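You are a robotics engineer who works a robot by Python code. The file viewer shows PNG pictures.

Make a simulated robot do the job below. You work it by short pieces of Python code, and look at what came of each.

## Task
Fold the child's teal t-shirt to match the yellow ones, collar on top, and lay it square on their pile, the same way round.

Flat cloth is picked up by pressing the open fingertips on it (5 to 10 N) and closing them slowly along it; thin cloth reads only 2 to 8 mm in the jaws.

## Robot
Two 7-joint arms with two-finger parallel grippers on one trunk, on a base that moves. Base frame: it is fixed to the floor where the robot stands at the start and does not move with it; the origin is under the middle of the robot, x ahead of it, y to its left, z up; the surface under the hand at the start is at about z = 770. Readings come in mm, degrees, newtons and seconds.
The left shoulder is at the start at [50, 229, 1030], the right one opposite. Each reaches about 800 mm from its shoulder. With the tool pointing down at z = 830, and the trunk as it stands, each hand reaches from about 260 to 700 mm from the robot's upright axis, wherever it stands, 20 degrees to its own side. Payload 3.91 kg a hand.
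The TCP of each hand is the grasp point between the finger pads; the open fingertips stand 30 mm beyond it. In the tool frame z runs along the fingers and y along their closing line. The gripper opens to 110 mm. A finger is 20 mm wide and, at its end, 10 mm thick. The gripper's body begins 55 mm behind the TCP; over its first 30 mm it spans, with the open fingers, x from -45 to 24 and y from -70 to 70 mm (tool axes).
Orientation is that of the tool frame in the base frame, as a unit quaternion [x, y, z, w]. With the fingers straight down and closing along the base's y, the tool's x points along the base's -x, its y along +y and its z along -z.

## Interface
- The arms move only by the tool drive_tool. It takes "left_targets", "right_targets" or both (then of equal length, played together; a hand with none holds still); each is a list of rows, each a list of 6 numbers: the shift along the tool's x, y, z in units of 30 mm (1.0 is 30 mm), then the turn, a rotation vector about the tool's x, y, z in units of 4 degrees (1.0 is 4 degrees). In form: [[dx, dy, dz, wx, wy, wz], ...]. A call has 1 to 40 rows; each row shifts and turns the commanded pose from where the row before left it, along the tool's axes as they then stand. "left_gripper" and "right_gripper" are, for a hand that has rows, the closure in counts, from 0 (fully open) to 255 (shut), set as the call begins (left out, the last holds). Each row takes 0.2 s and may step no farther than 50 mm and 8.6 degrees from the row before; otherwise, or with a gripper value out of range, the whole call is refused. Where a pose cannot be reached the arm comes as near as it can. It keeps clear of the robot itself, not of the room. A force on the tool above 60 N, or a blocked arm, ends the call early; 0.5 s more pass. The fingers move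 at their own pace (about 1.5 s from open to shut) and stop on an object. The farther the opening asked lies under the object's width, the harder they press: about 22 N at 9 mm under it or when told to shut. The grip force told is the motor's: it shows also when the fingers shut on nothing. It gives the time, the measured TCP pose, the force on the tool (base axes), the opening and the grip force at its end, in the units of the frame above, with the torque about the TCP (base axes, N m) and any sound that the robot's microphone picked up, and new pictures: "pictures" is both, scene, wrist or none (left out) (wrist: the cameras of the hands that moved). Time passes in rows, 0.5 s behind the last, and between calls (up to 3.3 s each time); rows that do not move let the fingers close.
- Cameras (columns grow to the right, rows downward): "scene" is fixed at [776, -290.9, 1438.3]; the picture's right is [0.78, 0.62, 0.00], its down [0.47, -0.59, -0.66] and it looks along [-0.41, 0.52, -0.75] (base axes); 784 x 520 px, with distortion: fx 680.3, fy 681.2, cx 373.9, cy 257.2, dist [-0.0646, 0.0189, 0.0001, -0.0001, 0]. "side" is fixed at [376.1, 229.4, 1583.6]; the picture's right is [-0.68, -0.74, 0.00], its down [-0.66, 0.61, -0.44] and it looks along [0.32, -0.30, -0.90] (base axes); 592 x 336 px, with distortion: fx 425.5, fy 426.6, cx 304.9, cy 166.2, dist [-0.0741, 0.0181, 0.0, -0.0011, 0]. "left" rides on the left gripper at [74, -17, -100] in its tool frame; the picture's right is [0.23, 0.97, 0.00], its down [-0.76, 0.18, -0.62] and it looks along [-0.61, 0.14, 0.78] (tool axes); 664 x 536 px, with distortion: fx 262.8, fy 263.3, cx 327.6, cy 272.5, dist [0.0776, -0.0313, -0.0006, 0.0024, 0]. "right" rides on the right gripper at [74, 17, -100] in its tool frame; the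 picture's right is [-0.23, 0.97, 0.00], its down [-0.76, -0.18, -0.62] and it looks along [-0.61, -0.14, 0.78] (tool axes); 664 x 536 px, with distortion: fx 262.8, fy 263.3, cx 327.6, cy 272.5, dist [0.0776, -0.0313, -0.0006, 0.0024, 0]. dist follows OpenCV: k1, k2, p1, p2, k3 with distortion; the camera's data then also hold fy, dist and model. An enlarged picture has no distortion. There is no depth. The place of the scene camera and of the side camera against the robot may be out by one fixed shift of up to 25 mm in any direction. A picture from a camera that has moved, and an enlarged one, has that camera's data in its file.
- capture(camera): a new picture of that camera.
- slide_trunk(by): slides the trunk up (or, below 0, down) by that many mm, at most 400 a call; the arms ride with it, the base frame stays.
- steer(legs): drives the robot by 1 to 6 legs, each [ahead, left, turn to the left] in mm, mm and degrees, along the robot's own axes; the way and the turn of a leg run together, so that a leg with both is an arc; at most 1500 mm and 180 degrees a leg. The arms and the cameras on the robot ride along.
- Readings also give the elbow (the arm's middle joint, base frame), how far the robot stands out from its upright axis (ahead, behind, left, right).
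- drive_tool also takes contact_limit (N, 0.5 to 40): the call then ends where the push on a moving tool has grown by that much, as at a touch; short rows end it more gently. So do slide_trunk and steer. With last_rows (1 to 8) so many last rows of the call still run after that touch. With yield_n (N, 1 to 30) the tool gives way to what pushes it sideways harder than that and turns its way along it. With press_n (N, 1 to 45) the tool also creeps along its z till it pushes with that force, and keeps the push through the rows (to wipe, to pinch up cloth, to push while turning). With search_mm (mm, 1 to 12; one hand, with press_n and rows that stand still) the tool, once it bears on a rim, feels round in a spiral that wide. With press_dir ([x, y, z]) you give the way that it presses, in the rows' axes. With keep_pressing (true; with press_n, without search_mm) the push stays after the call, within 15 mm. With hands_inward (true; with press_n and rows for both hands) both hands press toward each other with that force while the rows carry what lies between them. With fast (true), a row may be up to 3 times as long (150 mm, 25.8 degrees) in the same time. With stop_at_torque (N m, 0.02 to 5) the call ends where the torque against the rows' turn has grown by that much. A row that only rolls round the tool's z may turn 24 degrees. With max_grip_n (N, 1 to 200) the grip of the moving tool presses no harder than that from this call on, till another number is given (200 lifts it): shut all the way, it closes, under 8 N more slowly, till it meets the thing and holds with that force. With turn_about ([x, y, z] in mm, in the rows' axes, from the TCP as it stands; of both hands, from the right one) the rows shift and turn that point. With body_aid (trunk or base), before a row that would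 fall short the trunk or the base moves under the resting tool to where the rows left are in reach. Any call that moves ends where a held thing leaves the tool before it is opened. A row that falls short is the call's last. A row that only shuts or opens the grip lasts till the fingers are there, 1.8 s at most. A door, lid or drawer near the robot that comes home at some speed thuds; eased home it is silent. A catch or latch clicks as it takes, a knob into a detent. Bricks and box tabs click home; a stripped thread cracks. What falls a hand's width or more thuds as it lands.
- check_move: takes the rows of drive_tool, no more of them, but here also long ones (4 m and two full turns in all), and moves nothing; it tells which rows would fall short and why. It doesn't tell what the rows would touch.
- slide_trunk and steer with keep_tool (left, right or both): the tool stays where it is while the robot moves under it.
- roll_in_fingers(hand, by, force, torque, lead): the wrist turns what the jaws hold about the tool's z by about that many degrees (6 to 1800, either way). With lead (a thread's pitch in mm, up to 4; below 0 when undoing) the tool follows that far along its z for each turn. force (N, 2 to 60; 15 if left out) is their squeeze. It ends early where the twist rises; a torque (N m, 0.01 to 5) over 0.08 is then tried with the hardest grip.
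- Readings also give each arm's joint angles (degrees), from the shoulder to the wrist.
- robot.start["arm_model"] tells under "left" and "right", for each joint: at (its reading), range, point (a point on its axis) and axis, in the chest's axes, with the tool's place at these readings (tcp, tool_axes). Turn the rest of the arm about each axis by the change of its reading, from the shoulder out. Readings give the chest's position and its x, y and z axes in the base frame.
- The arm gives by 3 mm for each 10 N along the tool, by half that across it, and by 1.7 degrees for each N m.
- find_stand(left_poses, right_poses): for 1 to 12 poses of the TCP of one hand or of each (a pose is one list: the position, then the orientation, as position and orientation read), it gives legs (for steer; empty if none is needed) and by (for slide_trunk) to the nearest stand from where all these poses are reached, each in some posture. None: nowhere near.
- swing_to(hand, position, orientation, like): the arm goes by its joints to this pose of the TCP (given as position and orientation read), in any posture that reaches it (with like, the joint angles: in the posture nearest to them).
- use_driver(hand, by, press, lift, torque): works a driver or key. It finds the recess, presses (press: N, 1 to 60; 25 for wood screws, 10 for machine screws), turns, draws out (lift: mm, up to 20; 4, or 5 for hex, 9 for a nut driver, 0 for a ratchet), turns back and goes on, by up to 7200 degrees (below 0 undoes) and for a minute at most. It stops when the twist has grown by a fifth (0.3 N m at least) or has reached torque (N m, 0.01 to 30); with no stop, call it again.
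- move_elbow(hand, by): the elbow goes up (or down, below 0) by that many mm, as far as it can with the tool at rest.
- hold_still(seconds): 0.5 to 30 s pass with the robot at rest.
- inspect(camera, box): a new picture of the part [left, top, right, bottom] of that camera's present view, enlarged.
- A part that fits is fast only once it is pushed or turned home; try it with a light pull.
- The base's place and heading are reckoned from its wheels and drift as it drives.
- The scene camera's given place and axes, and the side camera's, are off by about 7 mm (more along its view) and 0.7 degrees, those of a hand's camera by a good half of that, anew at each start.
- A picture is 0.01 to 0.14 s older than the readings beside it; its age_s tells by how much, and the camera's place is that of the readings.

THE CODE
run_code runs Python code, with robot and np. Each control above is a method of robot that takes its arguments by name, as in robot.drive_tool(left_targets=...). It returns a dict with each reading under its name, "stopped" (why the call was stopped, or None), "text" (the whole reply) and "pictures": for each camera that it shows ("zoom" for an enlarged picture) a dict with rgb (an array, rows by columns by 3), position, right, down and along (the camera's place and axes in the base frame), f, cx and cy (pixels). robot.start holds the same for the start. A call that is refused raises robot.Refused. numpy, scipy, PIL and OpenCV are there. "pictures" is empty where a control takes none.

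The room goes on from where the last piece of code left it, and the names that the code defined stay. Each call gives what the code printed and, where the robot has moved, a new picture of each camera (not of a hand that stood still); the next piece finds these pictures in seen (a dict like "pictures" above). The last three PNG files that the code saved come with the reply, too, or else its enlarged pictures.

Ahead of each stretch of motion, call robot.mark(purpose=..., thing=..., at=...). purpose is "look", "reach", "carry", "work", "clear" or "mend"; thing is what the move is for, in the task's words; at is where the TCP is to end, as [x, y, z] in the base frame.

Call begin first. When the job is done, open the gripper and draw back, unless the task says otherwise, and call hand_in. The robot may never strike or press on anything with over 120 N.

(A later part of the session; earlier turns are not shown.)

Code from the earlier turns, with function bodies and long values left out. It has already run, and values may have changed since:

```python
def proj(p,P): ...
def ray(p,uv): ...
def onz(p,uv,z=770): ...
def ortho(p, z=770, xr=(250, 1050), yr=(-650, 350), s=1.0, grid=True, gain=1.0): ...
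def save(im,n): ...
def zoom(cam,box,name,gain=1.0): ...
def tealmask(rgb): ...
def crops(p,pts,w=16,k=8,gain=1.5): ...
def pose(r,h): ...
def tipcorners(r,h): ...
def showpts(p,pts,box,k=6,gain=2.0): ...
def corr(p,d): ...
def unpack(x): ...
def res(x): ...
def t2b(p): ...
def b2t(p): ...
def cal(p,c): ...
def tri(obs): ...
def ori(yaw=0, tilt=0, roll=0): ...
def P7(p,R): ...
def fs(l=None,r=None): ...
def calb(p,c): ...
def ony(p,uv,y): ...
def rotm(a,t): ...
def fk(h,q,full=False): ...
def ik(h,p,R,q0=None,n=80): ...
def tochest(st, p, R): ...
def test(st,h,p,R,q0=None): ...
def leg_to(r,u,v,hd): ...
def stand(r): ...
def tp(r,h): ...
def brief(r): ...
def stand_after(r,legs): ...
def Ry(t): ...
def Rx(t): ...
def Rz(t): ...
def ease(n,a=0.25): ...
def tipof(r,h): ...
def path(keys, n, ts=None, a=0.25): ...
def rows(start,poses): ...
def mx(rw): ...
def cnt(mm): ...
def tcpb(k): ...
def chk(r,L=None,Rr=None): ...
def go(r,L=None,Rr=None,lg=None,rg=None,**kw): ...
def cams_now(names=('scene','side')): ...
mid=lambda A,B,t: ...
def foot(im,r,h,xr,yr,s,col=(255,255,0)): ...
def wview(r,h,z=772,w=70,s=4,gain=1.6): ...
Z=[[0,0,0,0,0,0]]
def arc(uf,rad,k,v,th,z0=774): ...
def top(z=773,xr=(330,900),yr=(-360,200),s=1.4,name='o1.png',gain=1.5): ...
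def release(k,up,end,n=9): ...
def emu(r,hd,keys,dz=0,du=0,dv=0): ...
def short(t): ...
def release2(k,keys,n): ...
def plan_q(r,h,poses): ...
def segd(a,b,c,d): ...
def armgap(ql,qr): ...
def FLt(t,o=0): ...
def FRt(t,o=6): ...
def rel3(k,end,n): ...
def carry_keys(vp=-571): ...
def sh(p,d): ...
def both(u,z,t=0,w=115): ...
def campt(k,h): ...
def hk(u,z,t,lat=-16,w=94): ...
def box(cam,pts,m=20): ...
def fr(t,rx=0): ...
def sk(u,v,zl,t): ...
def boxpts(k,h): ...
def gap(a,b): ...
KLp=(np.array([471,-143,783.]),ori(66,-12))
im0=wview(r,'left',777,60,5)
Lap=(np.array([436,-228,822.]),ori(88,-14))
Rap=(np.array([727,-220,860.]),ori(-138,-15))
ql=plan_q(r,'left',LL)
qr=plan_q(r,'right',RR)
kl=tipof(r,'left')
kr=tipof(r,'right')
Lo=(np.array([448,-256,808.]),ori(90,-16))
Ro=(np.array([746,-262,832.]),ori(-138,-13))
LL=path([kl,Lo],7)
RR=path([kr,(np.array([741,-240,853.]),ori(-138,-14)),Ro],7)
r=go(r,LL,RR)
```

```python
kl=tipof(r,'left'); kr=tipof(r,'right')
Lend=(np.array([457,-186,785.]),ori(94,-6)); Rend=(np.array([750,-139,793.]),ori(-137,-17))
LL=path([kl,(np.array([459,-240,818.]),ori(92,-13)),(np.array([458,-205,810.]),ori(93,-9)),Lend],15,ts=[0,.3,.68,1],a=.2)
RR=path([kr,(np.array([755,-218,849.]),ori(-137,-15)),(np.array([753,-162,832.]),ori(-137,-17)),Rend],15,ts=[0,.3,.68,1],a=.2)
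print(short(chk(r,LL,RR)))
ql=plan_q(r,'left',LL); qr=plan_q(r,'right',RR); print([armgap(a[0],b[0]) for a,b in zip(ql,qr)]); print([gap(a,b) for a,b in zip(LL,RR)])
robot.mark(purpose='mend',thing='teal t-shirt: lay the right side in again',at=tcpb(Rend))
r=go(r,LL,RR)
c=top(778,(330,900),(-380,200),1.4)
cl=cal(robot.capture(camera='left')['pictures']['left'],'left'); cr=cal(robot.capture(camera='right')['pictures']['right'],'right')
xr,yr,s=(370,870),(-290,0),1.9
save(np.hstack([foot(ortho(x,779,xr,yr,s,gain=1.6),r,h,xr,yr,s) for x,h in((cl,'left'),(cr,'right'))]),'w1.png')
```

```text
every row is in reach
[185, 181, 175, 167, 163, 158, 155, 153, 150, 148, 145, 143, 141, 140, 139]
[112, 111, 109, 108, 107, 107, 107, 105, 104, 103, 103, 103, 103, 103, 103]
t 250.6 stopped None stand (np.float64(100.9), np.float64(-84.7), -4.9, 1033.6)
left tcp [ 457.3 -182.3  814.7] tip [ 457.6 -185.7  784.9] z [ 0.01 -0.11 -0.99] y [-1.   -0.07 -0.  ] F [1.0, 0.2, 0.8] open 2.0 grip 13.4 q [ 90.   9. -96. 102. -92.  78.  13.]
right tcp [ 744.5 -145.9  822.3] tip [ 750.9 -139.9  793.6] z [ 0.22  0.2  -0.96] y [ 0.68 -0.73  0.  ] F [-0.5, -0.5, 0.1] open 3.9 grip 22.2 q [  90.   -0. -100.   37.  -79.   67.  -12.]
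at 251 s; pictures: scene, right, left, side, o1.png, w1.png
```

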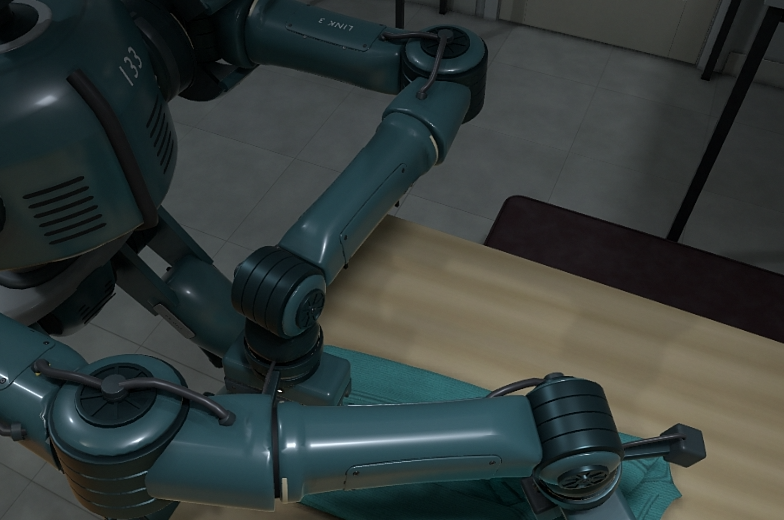

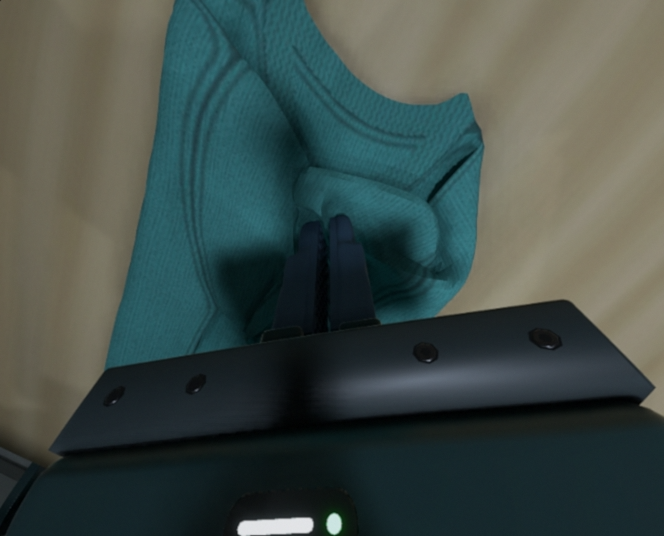

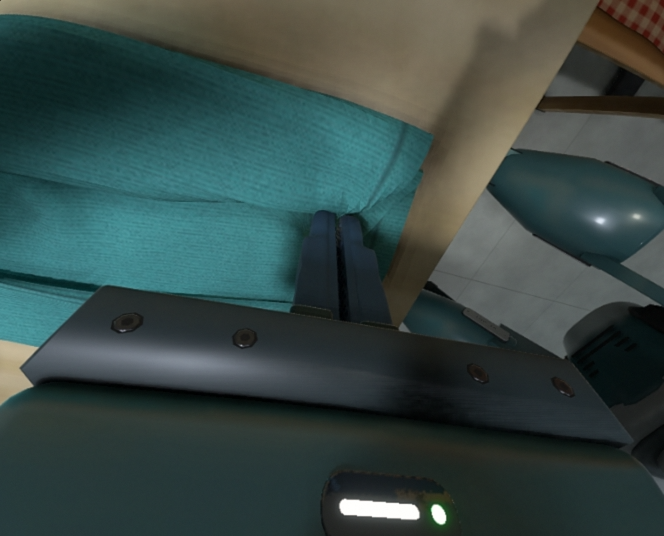

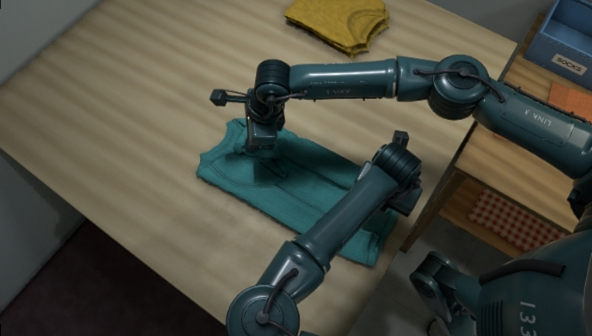

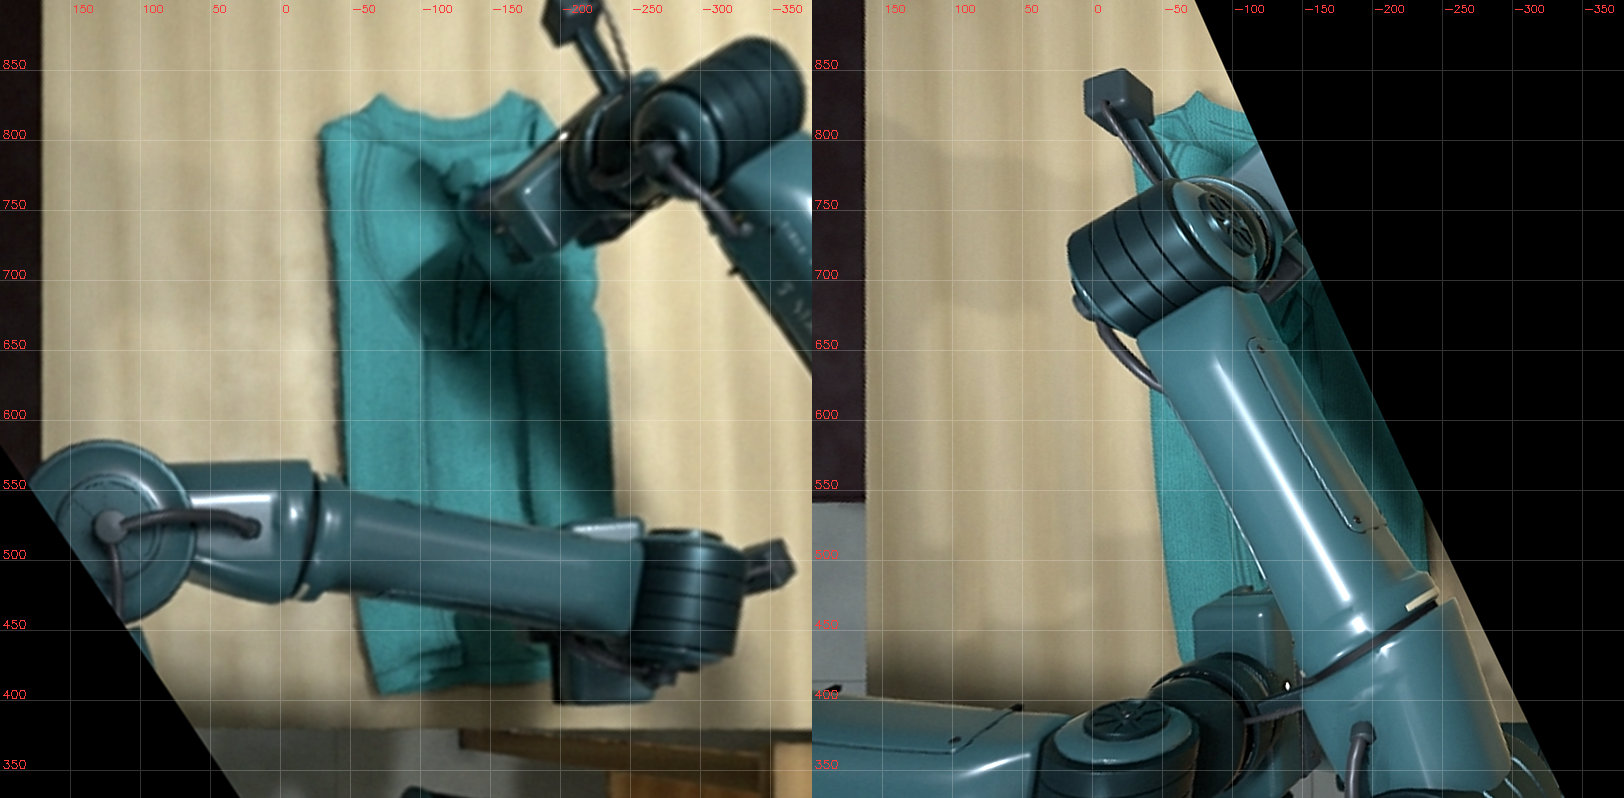

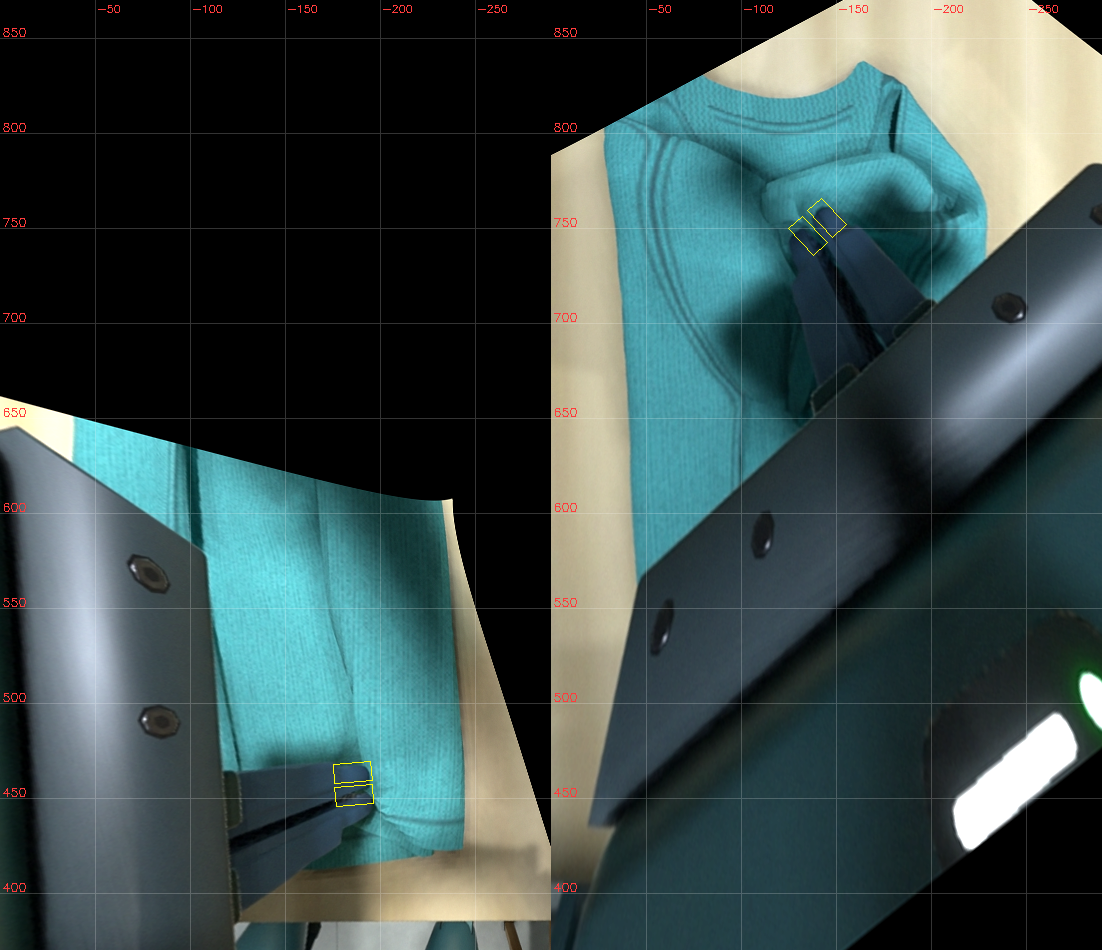

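```python
kr=tipof(r,'right')
Rend=(np.array([750,-120,793.]),ori(-137,-17))
RR=path([kr,(np.array([751,-128,799.]),Rend[1]),Rend],5)
r=go(r,None,RR)
c=top(778,(330,900),(-380,200),1.4)
cr=cal(robot.capture(camera='right')['pictures']['right'],'right')
xr,yr,s=(600,870),(-290,0),2.6
save(foot(ortho(cr,779,xr,yr,s,gain=1.7),r,'right',xr,yr,s),'w1.png')
```

```text
t 252.1 stopped None stand (np.float64(100.9), np.float64(-84.7), -4.9, 1033.6)
left tcp [ 457.4 -182.4  814.8] tip [ 457.7 -185.7  785. ] z [ 0.01 -0.11 -0.99] y [-1.   -0.07 -0.  ] F [0.7, 0.3, 0.1] open 2.0 grip 13.8 q [ 90.   9. -96. 102. -92.  78.  13.]
right tcp [ 742.8 -125.1  820.8] tip [ 749.2 -119.1  792.1] z [ 0.22  0.2  -0.96] y [ 0.68 -0.73  0.  ] F [0.2, 0.1, -0.5] open 3.9 grip 21.9 q [  90.   -4. -100.   34.  -79.   68.  -11.]
at 252 s; pictures: scene, right, side, o1.png, w1.png
```

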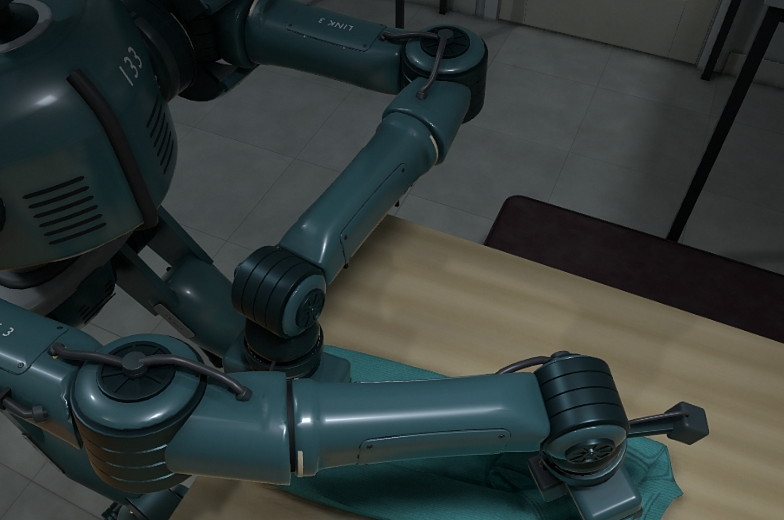

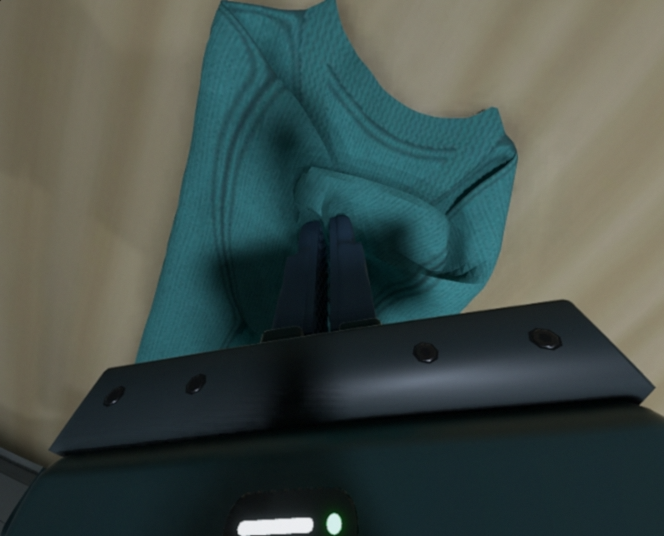

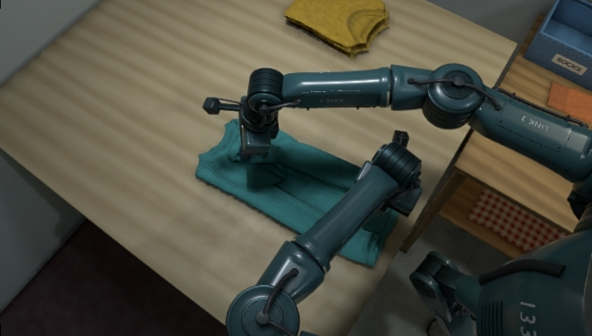

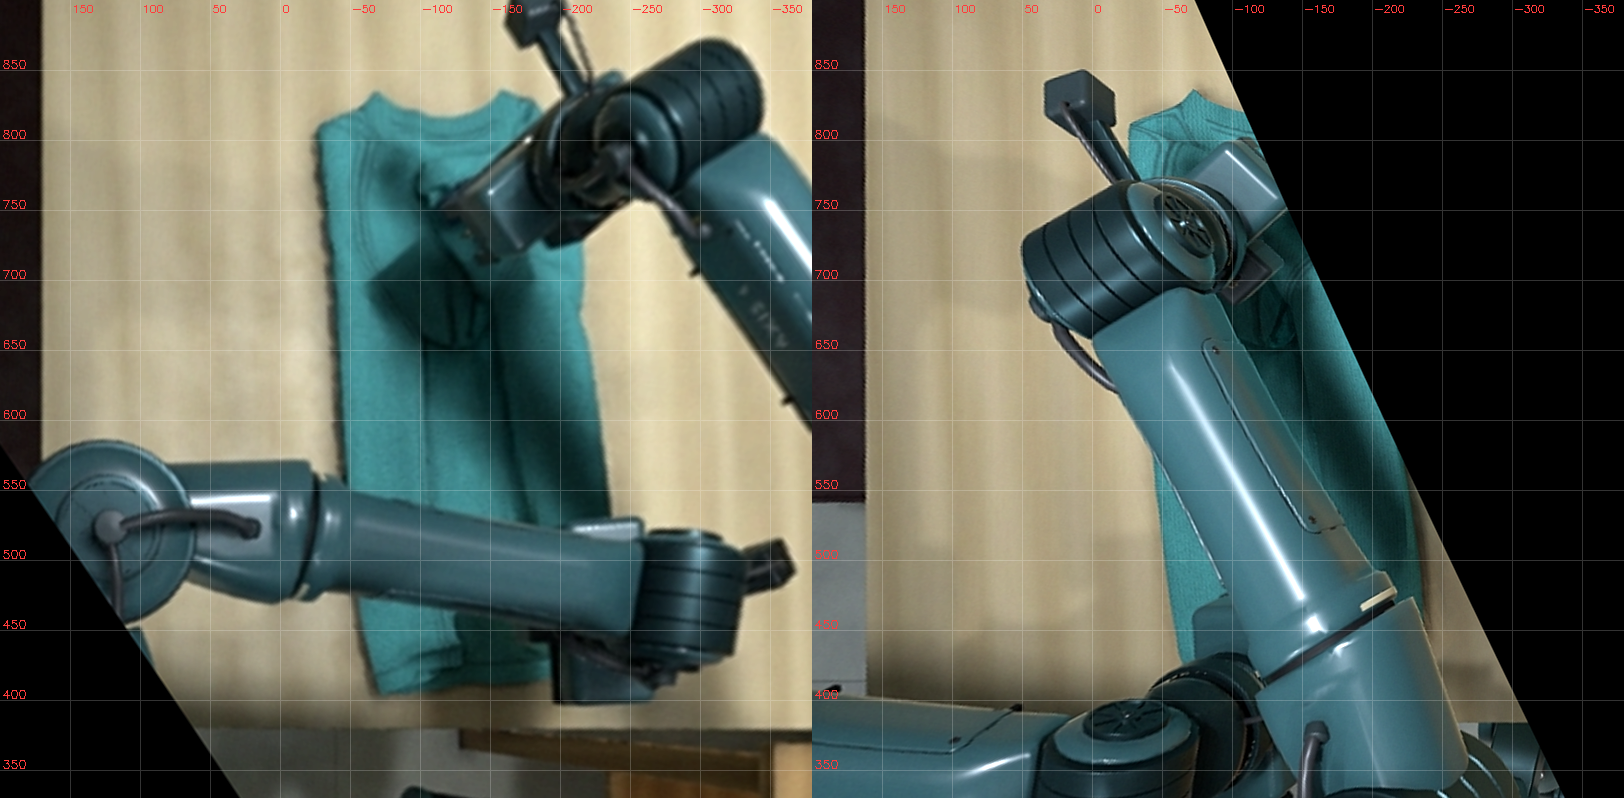

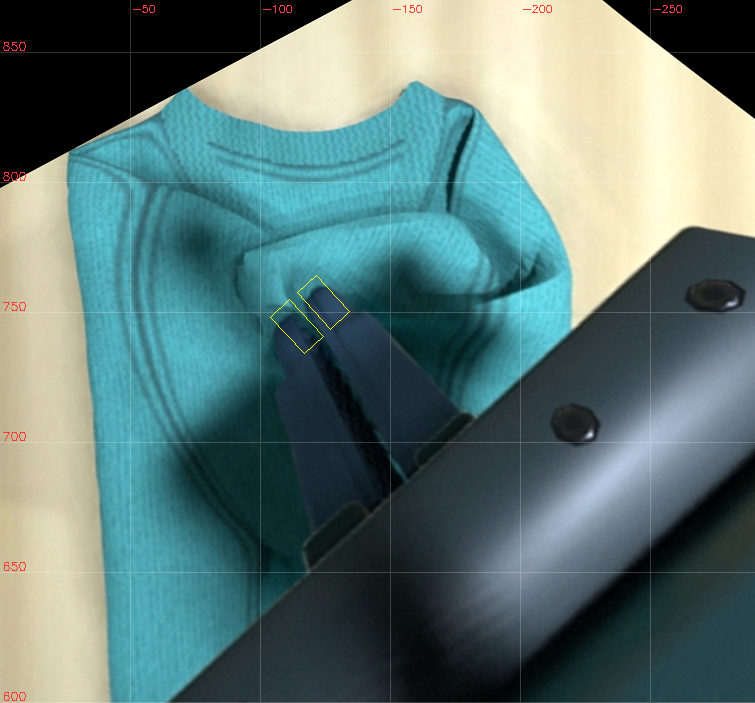

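```python
kl=tipof(r,'left'); kr=tipof(r,'right')
KLh=(np.array([790,-42,822.]),ori(118,-26)); KRh=(np.array([786,-194,826.]),ori(-135,-26))
up=lambda k:[(k[0]+[0,0,d],k[1]) for d in(0,1,3,7)]
l0=up(kl); r0=up(kr)
LL=l0+path([l0[-1],(np.array([460,-175,828.]),ori(95,-8)),(np.array([560,-75,860.]),ori(102,-16)),(np.array([720,-25,858.]),ori(113,-24)),KLh],20,a=.3)
RR=r0+path([r0[-1],(np.array([747,-126,832.]),ori(-137,-18)),(np.array([768,-175,845.]),ori(-136,-23)),KRh],14,a=.3); RR+=[RR[-1]]*(len(LL)-len(RR))
print(mx(rows(kl,LL)),mx(rows(kr,RR)),short(chk(r,LL,RR)))
ql=plan_q(r,'left',LL); qr=plan_q(r,'right',RR); print([armgap(a[0],b[0]) for a,b in zip(ql,qr)]); print([gap(a,b) for a,b in zip(LL,RR)])
```

```text
(np.float64(36.7), np.float64(2.5)) (np.float64(15.2), np.float64(1.2)) every row is in reach
[125, 125, 125, 125, 126, 130, 136, 146, 161, 182, 206, 229, 226, 223, 220, 216, 212, 205, 197, 188, 181, 177, 174, 173]
[103, 103, 103, 103, 102, 102, 101, 96, 88, 70, 69, 72, 72, 71, 76, 90, 100, 113, 121, 109, 98, 91, 87, 85]
at 252 s; pictures: scene, side
```

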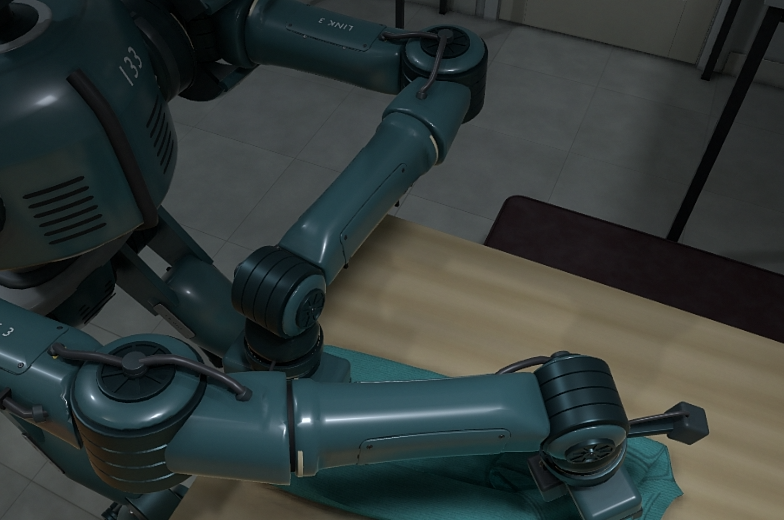

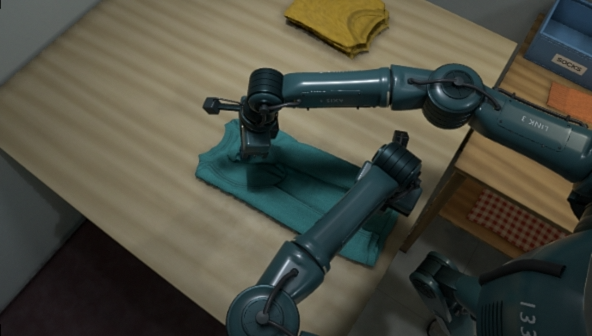

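```python
robot.mark(purpose='reach',thing='teal t-shirt: both shoulders',at=tcpb(KLh))
r=go(r,LL,RR,lg=36,rg=36)
c=top(778,(330,900),(-380,200),1.4)
save(np.hstack([wview(r,'left',777,75,4.6),wview(r,'right',777,75,4.6)]),'w1.png')
```

```text
t 262.1 stopped None stand (np.float64(100.9), np.float64(-84.7), -4.9, 1036.9)
left tcp [781.6 -29.1 849.8] tip [787.8 -40.4 822.7] z [ 0.21 -0.38 -0.9 ] y [-0.88 -0.47 -0.  ] F [-0.9, 0.2, -0.2] open 35.9 grip 0.1 q [ 86.  17. -84.  43. -83.  69. -33.]
right tcp [ 777.5 -203.2  852.6] tip [ 786.7 -193.8  825.6] z [ 0.31  0.31 -0.9 ] y [ 0.71 -0.71 -0.  ] F [-0.7, 1.0, 0.2] open 35.8 grip 0.0 q [ 90.   7. -94.  36. -76.  63. -24.]
at 262 s; pictures: scene, right, left, side, o1.png, w1.png
```

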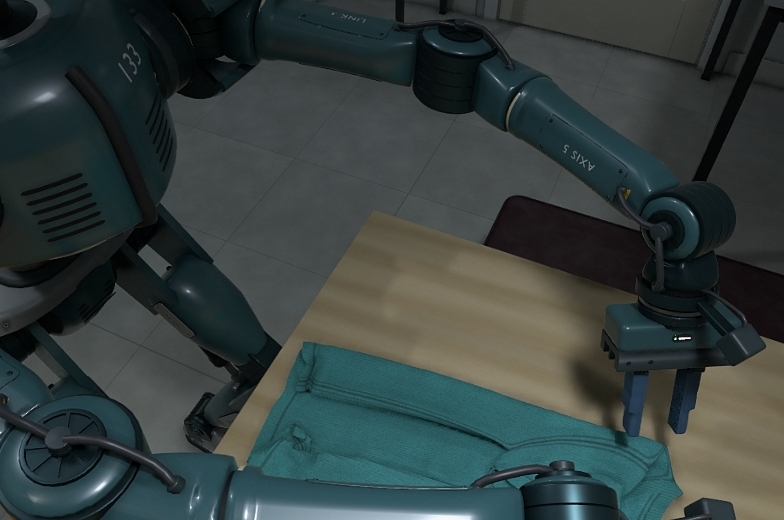

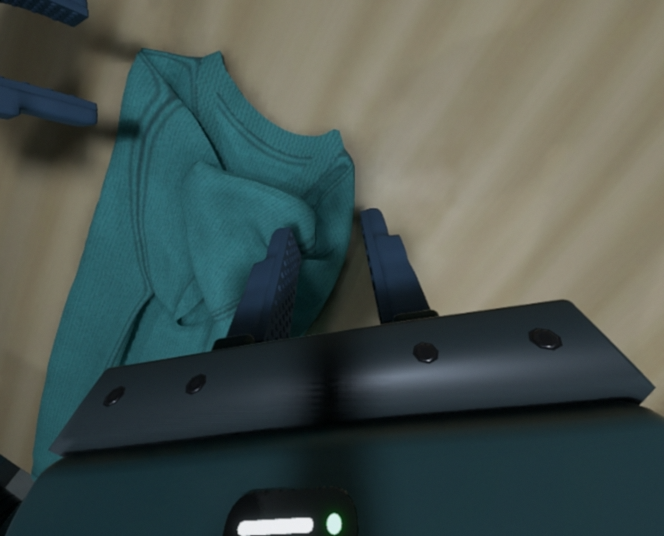

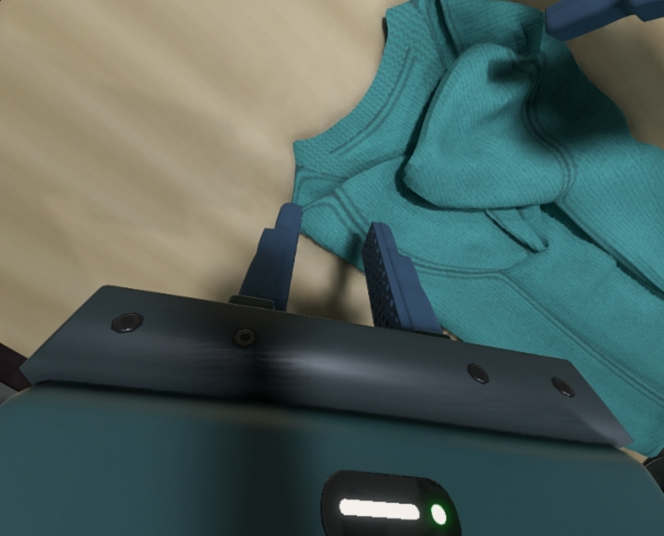

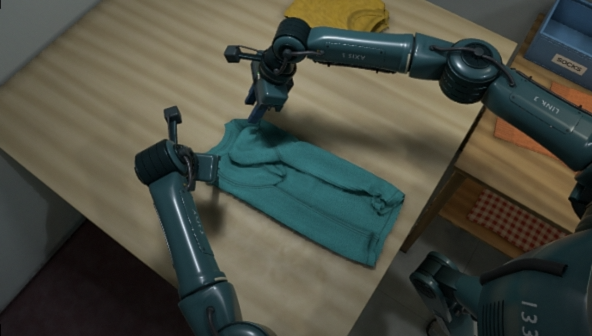

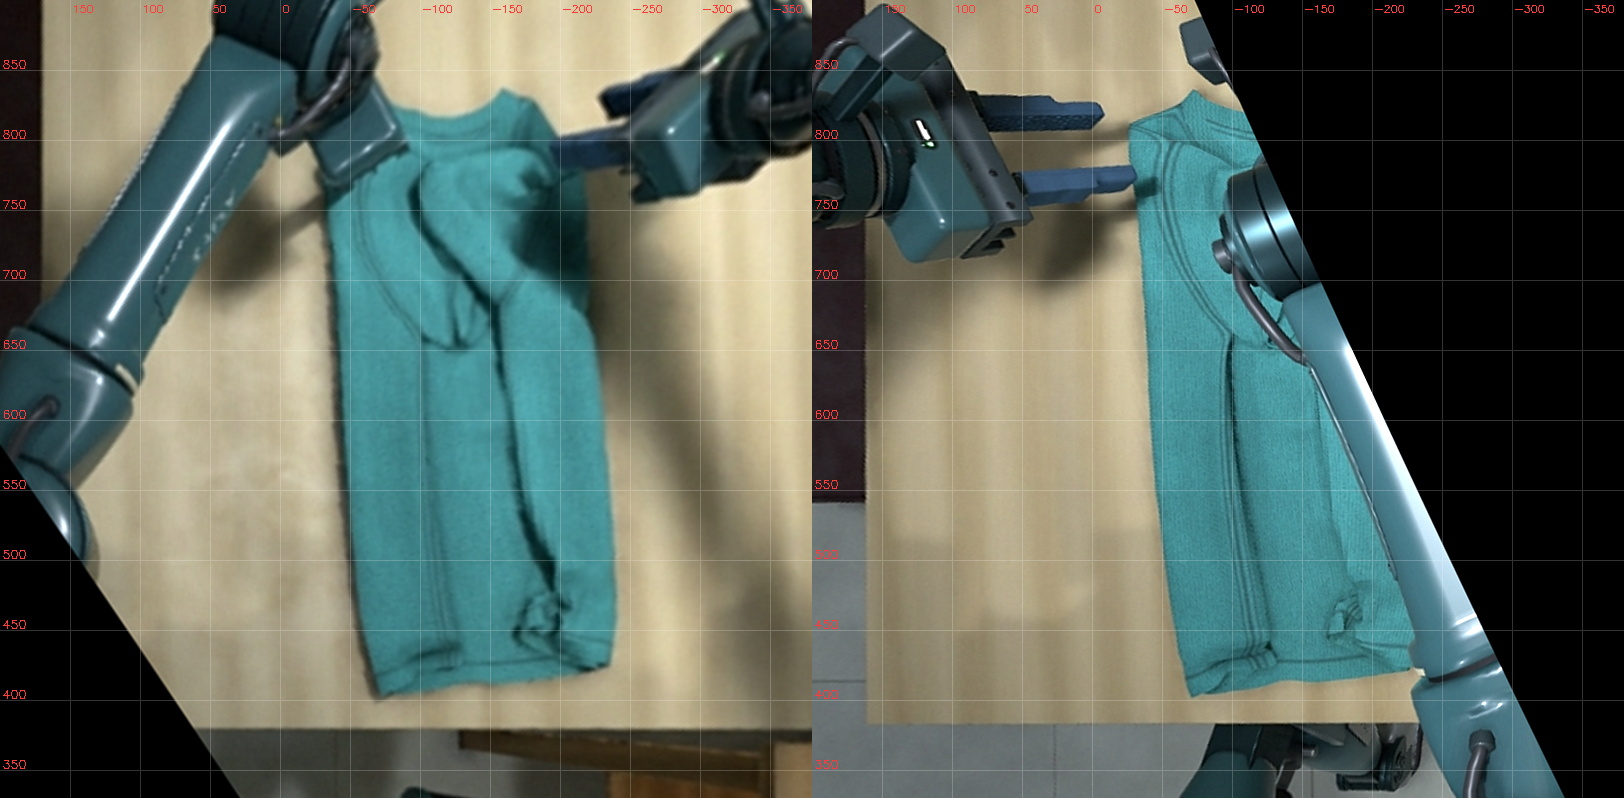

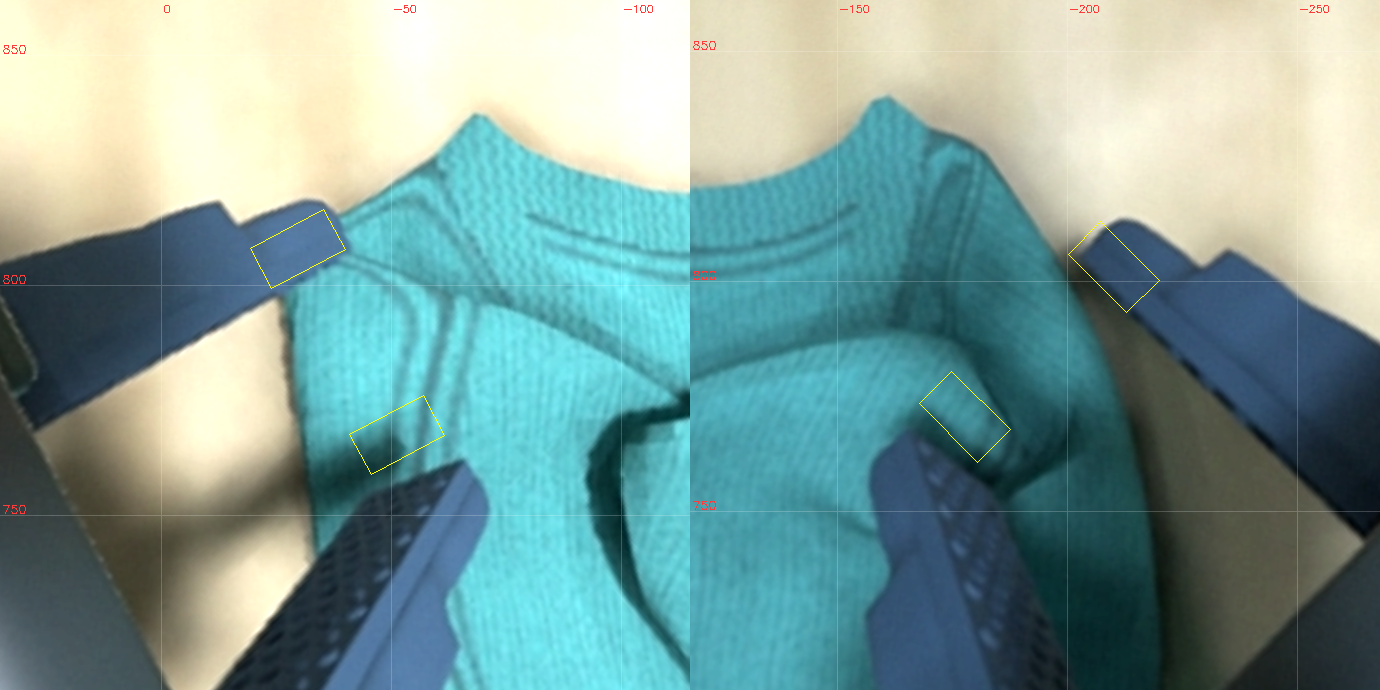

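```python
kl=tipof(r,'left'); kr=tipof(r,'right')
def st(u,v,zl,yaw,t): return (np.array([u,v,zl+10*np.sin(np.radians(abs(t)))]),ori(yaw,t))
KLp=(np.array([615,-58,788.]),ori(94,-27))
LL=path([kl,(np.array([690,-30,835.]),mid(kl[1],KLp[1],.55)),(np.array([618,-50,812.]),KLp[1]),KLp],14)
S0=st(738,-72,784,-110,-22)
RR=path([kr,(np.array([768,-150,845.]),mid(kr[1],S0[1],.4)),(np.array([742,-78,826.]),S0[1]),st(739,-70,792,-110,-22)],14)
print(mx(rows(kl,LL)),mx(rows(kr,RR)),short(chk(r,LL,RR)))
ql=plan_q(r,'left',LL); qr=plan_q(r,'right',RR); print([armgap(a[0],b[0]) for a,b in zip(ql,qr)]); print([gap(a,b) for a,b in zip(LL,RR)],np.round(qr[-1][0]))
SS=path([RR[-1],S0,st(742,-130,783,-111,-19),st(746,-185,778,-113,-15),st(738,-260,776.5,-117,-8),st(715,-330,776.5,-121,-3),st(690,-385,776.5,-122,0)],26,a=.1)
print(short(chk(r,None,RR+SS))); print([gap(KLp,b) for b in SS[:8]])
```

```text
(np.float64(22.6), np.float64(2.7)) (np.float64(17.5), np.float64(3.0)) every row is in reach
[173, 170, 165, 157, 149, 140, 131, 125, 124, 128, 129, 128, 127, 127]
[87, 86, 81, 75, 64, 56, 53, 32, 18, 9, 10, 17, 15, 15] [ 87.  -9. -93.  24. -74.  70. -45.]
every row is in reach
[13, 13, 17, 15, 24, 36, 47, 58]
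at 262 s; pictures: scene, side
```

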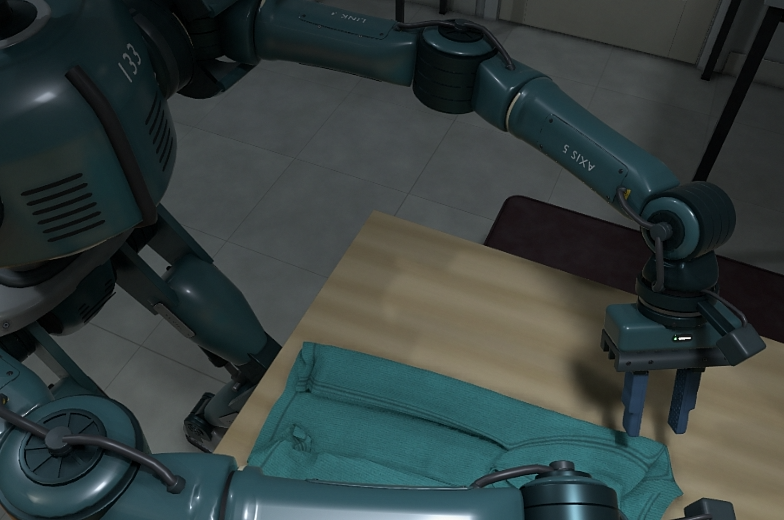

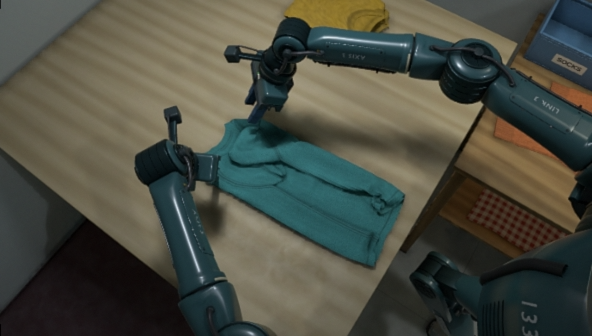

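```python
for u,v,yw in ((590,-60,94),(570,-62,94),(590,-68,106),(575,-70,106),(560,-66,100)):
    K=(np.array([u,v,781.]),ori(yw,-27)); print(u,v,yw,[gap(K,b) for b in SS[:6]],[gap(K,st(505,vv,778,-86,-16)) for vv in(-150,-170,-200)],[gap(K,st(490,vv,778,-70,-18)) for vv in(-150,-170,-200)])
```

```text
590 -60 94 [20, 20, 27, 32, 37, 46] [58, 61, 70] [53, 71, 100]
570 -62 94 [24, 23, 29, 42, 55, 62] [40, 42, 53] [46, 66, 81]
590 -68 106 [20, 24, 26, 25, 32, 42] [37, 55, 74] [35, 54, 80]
575 -70 106 [30, 29, 36, 40, 44, 52] [38, 51, 60] [36, 53, 78]
560 -66 100 [35, 35, 40, 52, 62, 68] [30, 36, 46] [43, 62, 74]
at 262 s; pictures: none, as the robot has not moved
```

```python
KLp=(np.array([575,-70,789.]),ori(106,-27))
LL=path([kl,(np.array([670,-30,838.]),mid(kl[1],KLp[1],.55)),(np.array([580,-60,815.]),KLp[1]),KLp],15)
RR=[kr]*2+path([kr,(np.array([768,-150,845.]),mid(kr[1],S0[1],.4)),(np.array([744,-82,828.]),S0[1]),st(740,-72,792,-110,-22)],13)
print(mx(rows(kl,LL)),mx(rows(kr,RR)),short(chk(r,LL,RR)))
ql=plan_q(r,'left',LL); qr=plan_q(r,'right',RR); print([armgap(a[0],b[0]) for a,b in zip(ql,qr)]); print([gap(a,b) for a,b in zip(LL,RR)])
robot.mark(purpose='mend',thing='teal t-shirt: hold it down and open the crumpled right side',at=tcpb(KLp))
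r=go(r,LL,RR,lg=108,rg=40)
Rl=tipof(r,'left')[1]; pd=[float(x) for x in Rl.T@[0,0,-1]]
r=robot.drive_tool(left_targets=Z*5,press_n=7,press_dir=pd,keep_pressing=True); brief(r)
save(wview(r,'right',784,75,4.6),'w1.png')
```

```text
(np.float64(25.2), np.float64(1.2)) (np.float64(18.6), np.float64(3.3)) every row is in reach
[175, 177, 179, 179, 175, 169, 164, 160, 158, 160, 166, 168, 168, 167, 167]
[88, 92, 99, 103, 94, 79, 67, 55, 43, 29, 30, 38, 34, 31, 30]
t 265.6 stopped None stand (np.float64(100.9), np.float64(-84.7), -4.9, 1035.7)
left tcp [571.7 -57.8 816.7] tip [575.5 -71.  790.1] z [ 0.13 -0.44 -0.89] y [-0.96 -0.28 -0.  ] F [0.1, 0.6, 0.0] open 107.7 grip 0.0 q [ 82.  41. -89. 106. -96.  60.  -4.]
right tcp [735.8 -81.1 823.8] tip [739.7 -70.7 795.9] z [ 0.13  0.35 -0.93] y [ 0.94 -0.34  0.  ] F [-0.2, -0.9, 0.3] open 40.3 grip 0.0 q [ 87. -12. -92.  19. -74.  71. -48.]
t 267.2 stopped None stand (np.float64(100.9), np.float64(-84.7), -4.9, 1035.8)
left tcp [571.5 -57.1 803.7] tip [575.3 -70.5 777.1] z [ 0.13 -0.45 -0.89] y [-0.96 -0.28  0.  ] F [0.6, 0.8, 6.0] open 107.6 grip 0.1 q [ 80.  41. -90. 106. -96.  59.  -4.]
right tcp [735.7 -81.2 824. ] tip [739.6 -70.7 796.2] z [ 0.13  0.35 -0.93] y [ 0.94 -0.34  0.  ] F [-0.4, 0.2, 0.4] open 40.3 grip 0.0 q [ 87. -12. -92.  19. -74.  71. -48.]
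at 267 s; pictures: scene, right, left, side, w1.png
```

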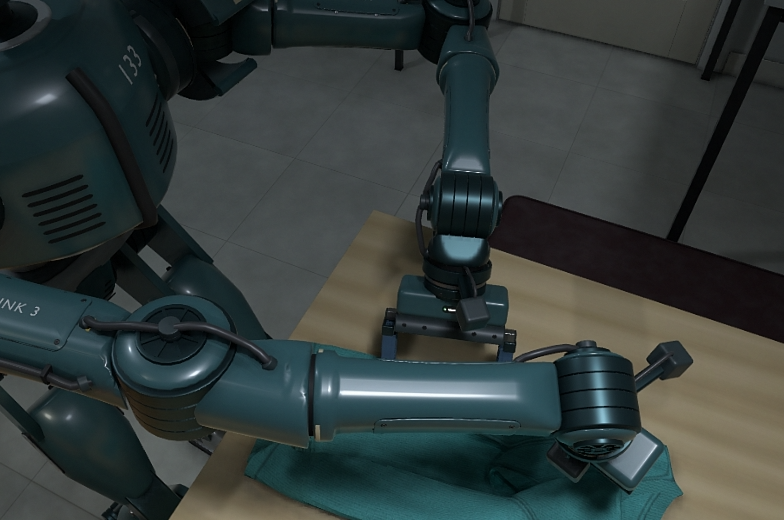

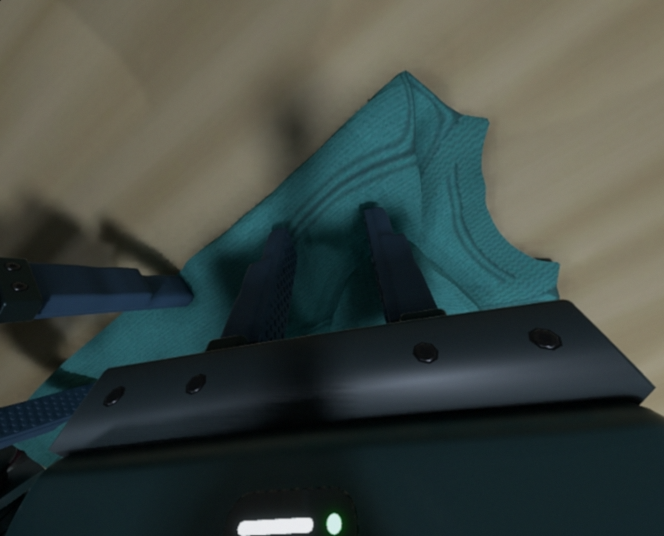

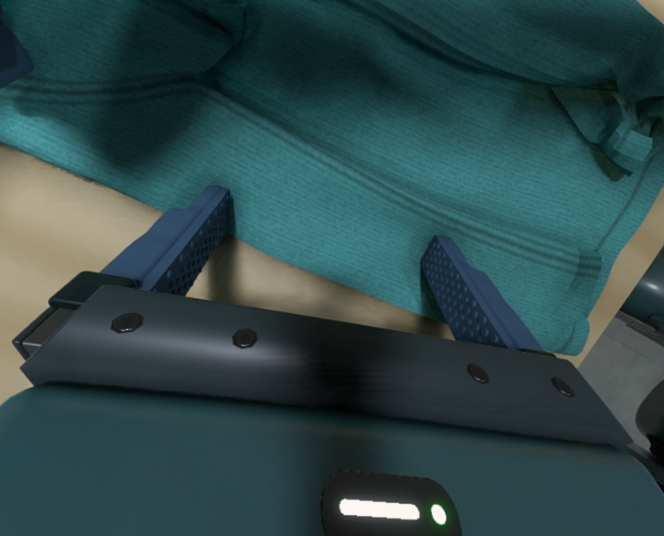

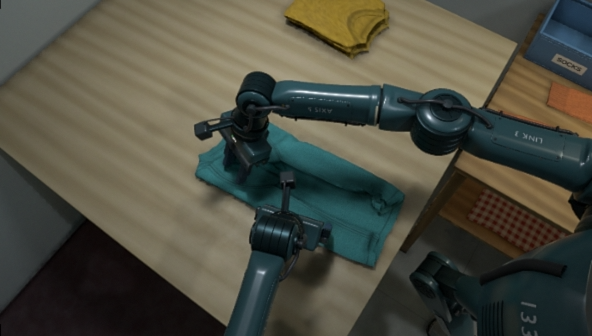

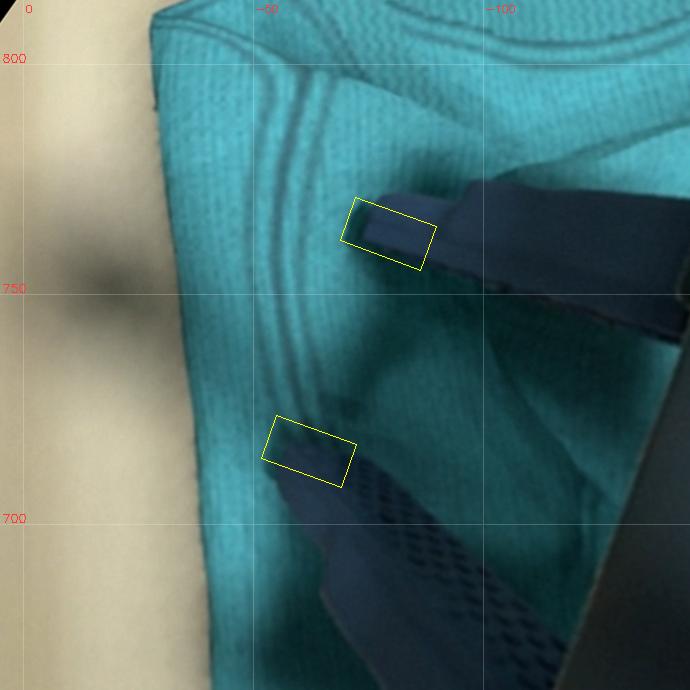

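```python
kr=tipof(r,'right')
SS=path([kr,st(740,-80,783,-110,-22),st(742,-125,782.5,-111,-19),st(745,-165,780,-113,-16)],11,a=.15)
robot.mark(purpose='mend',thing='teal t-shirt: stroke the right sleeve open',at=tcpb(st(690,-385,776.5,-122,0)))
r=go(r,None,SS)
c=top(778,(330,900),(-420,160),1.4)
```

```text
t 269.9 stopped None stand (np.float64(100.9), np.float64(-84.7), -4.9, 1035.7)
left tcp [571.5 -57.  803.5] tip [575.3 -70.4 776.9] z [ 0.13 -0.45 -0.89] y [-0.96 -0.28  0.  ] F [0.1, 1.2, 6.6] open 107.7 grip 0.0 q [ 80.  41. -90. 106. -96.  59.  -4.]
right tcp [ 741.1 -174.1  811.8] tip [ 744.5 -166.5  783. ] z [ 0.11  0.25 -0.96] y [ 0.92 -0.39  0.01] F [-0.3, 0.7, -0.5] open 40.3 grip 0.0 q [ 87.  -0. -95.  29. -76.  74. -45.]
at 270 s; pictures: scene, right, side, o1.png
```

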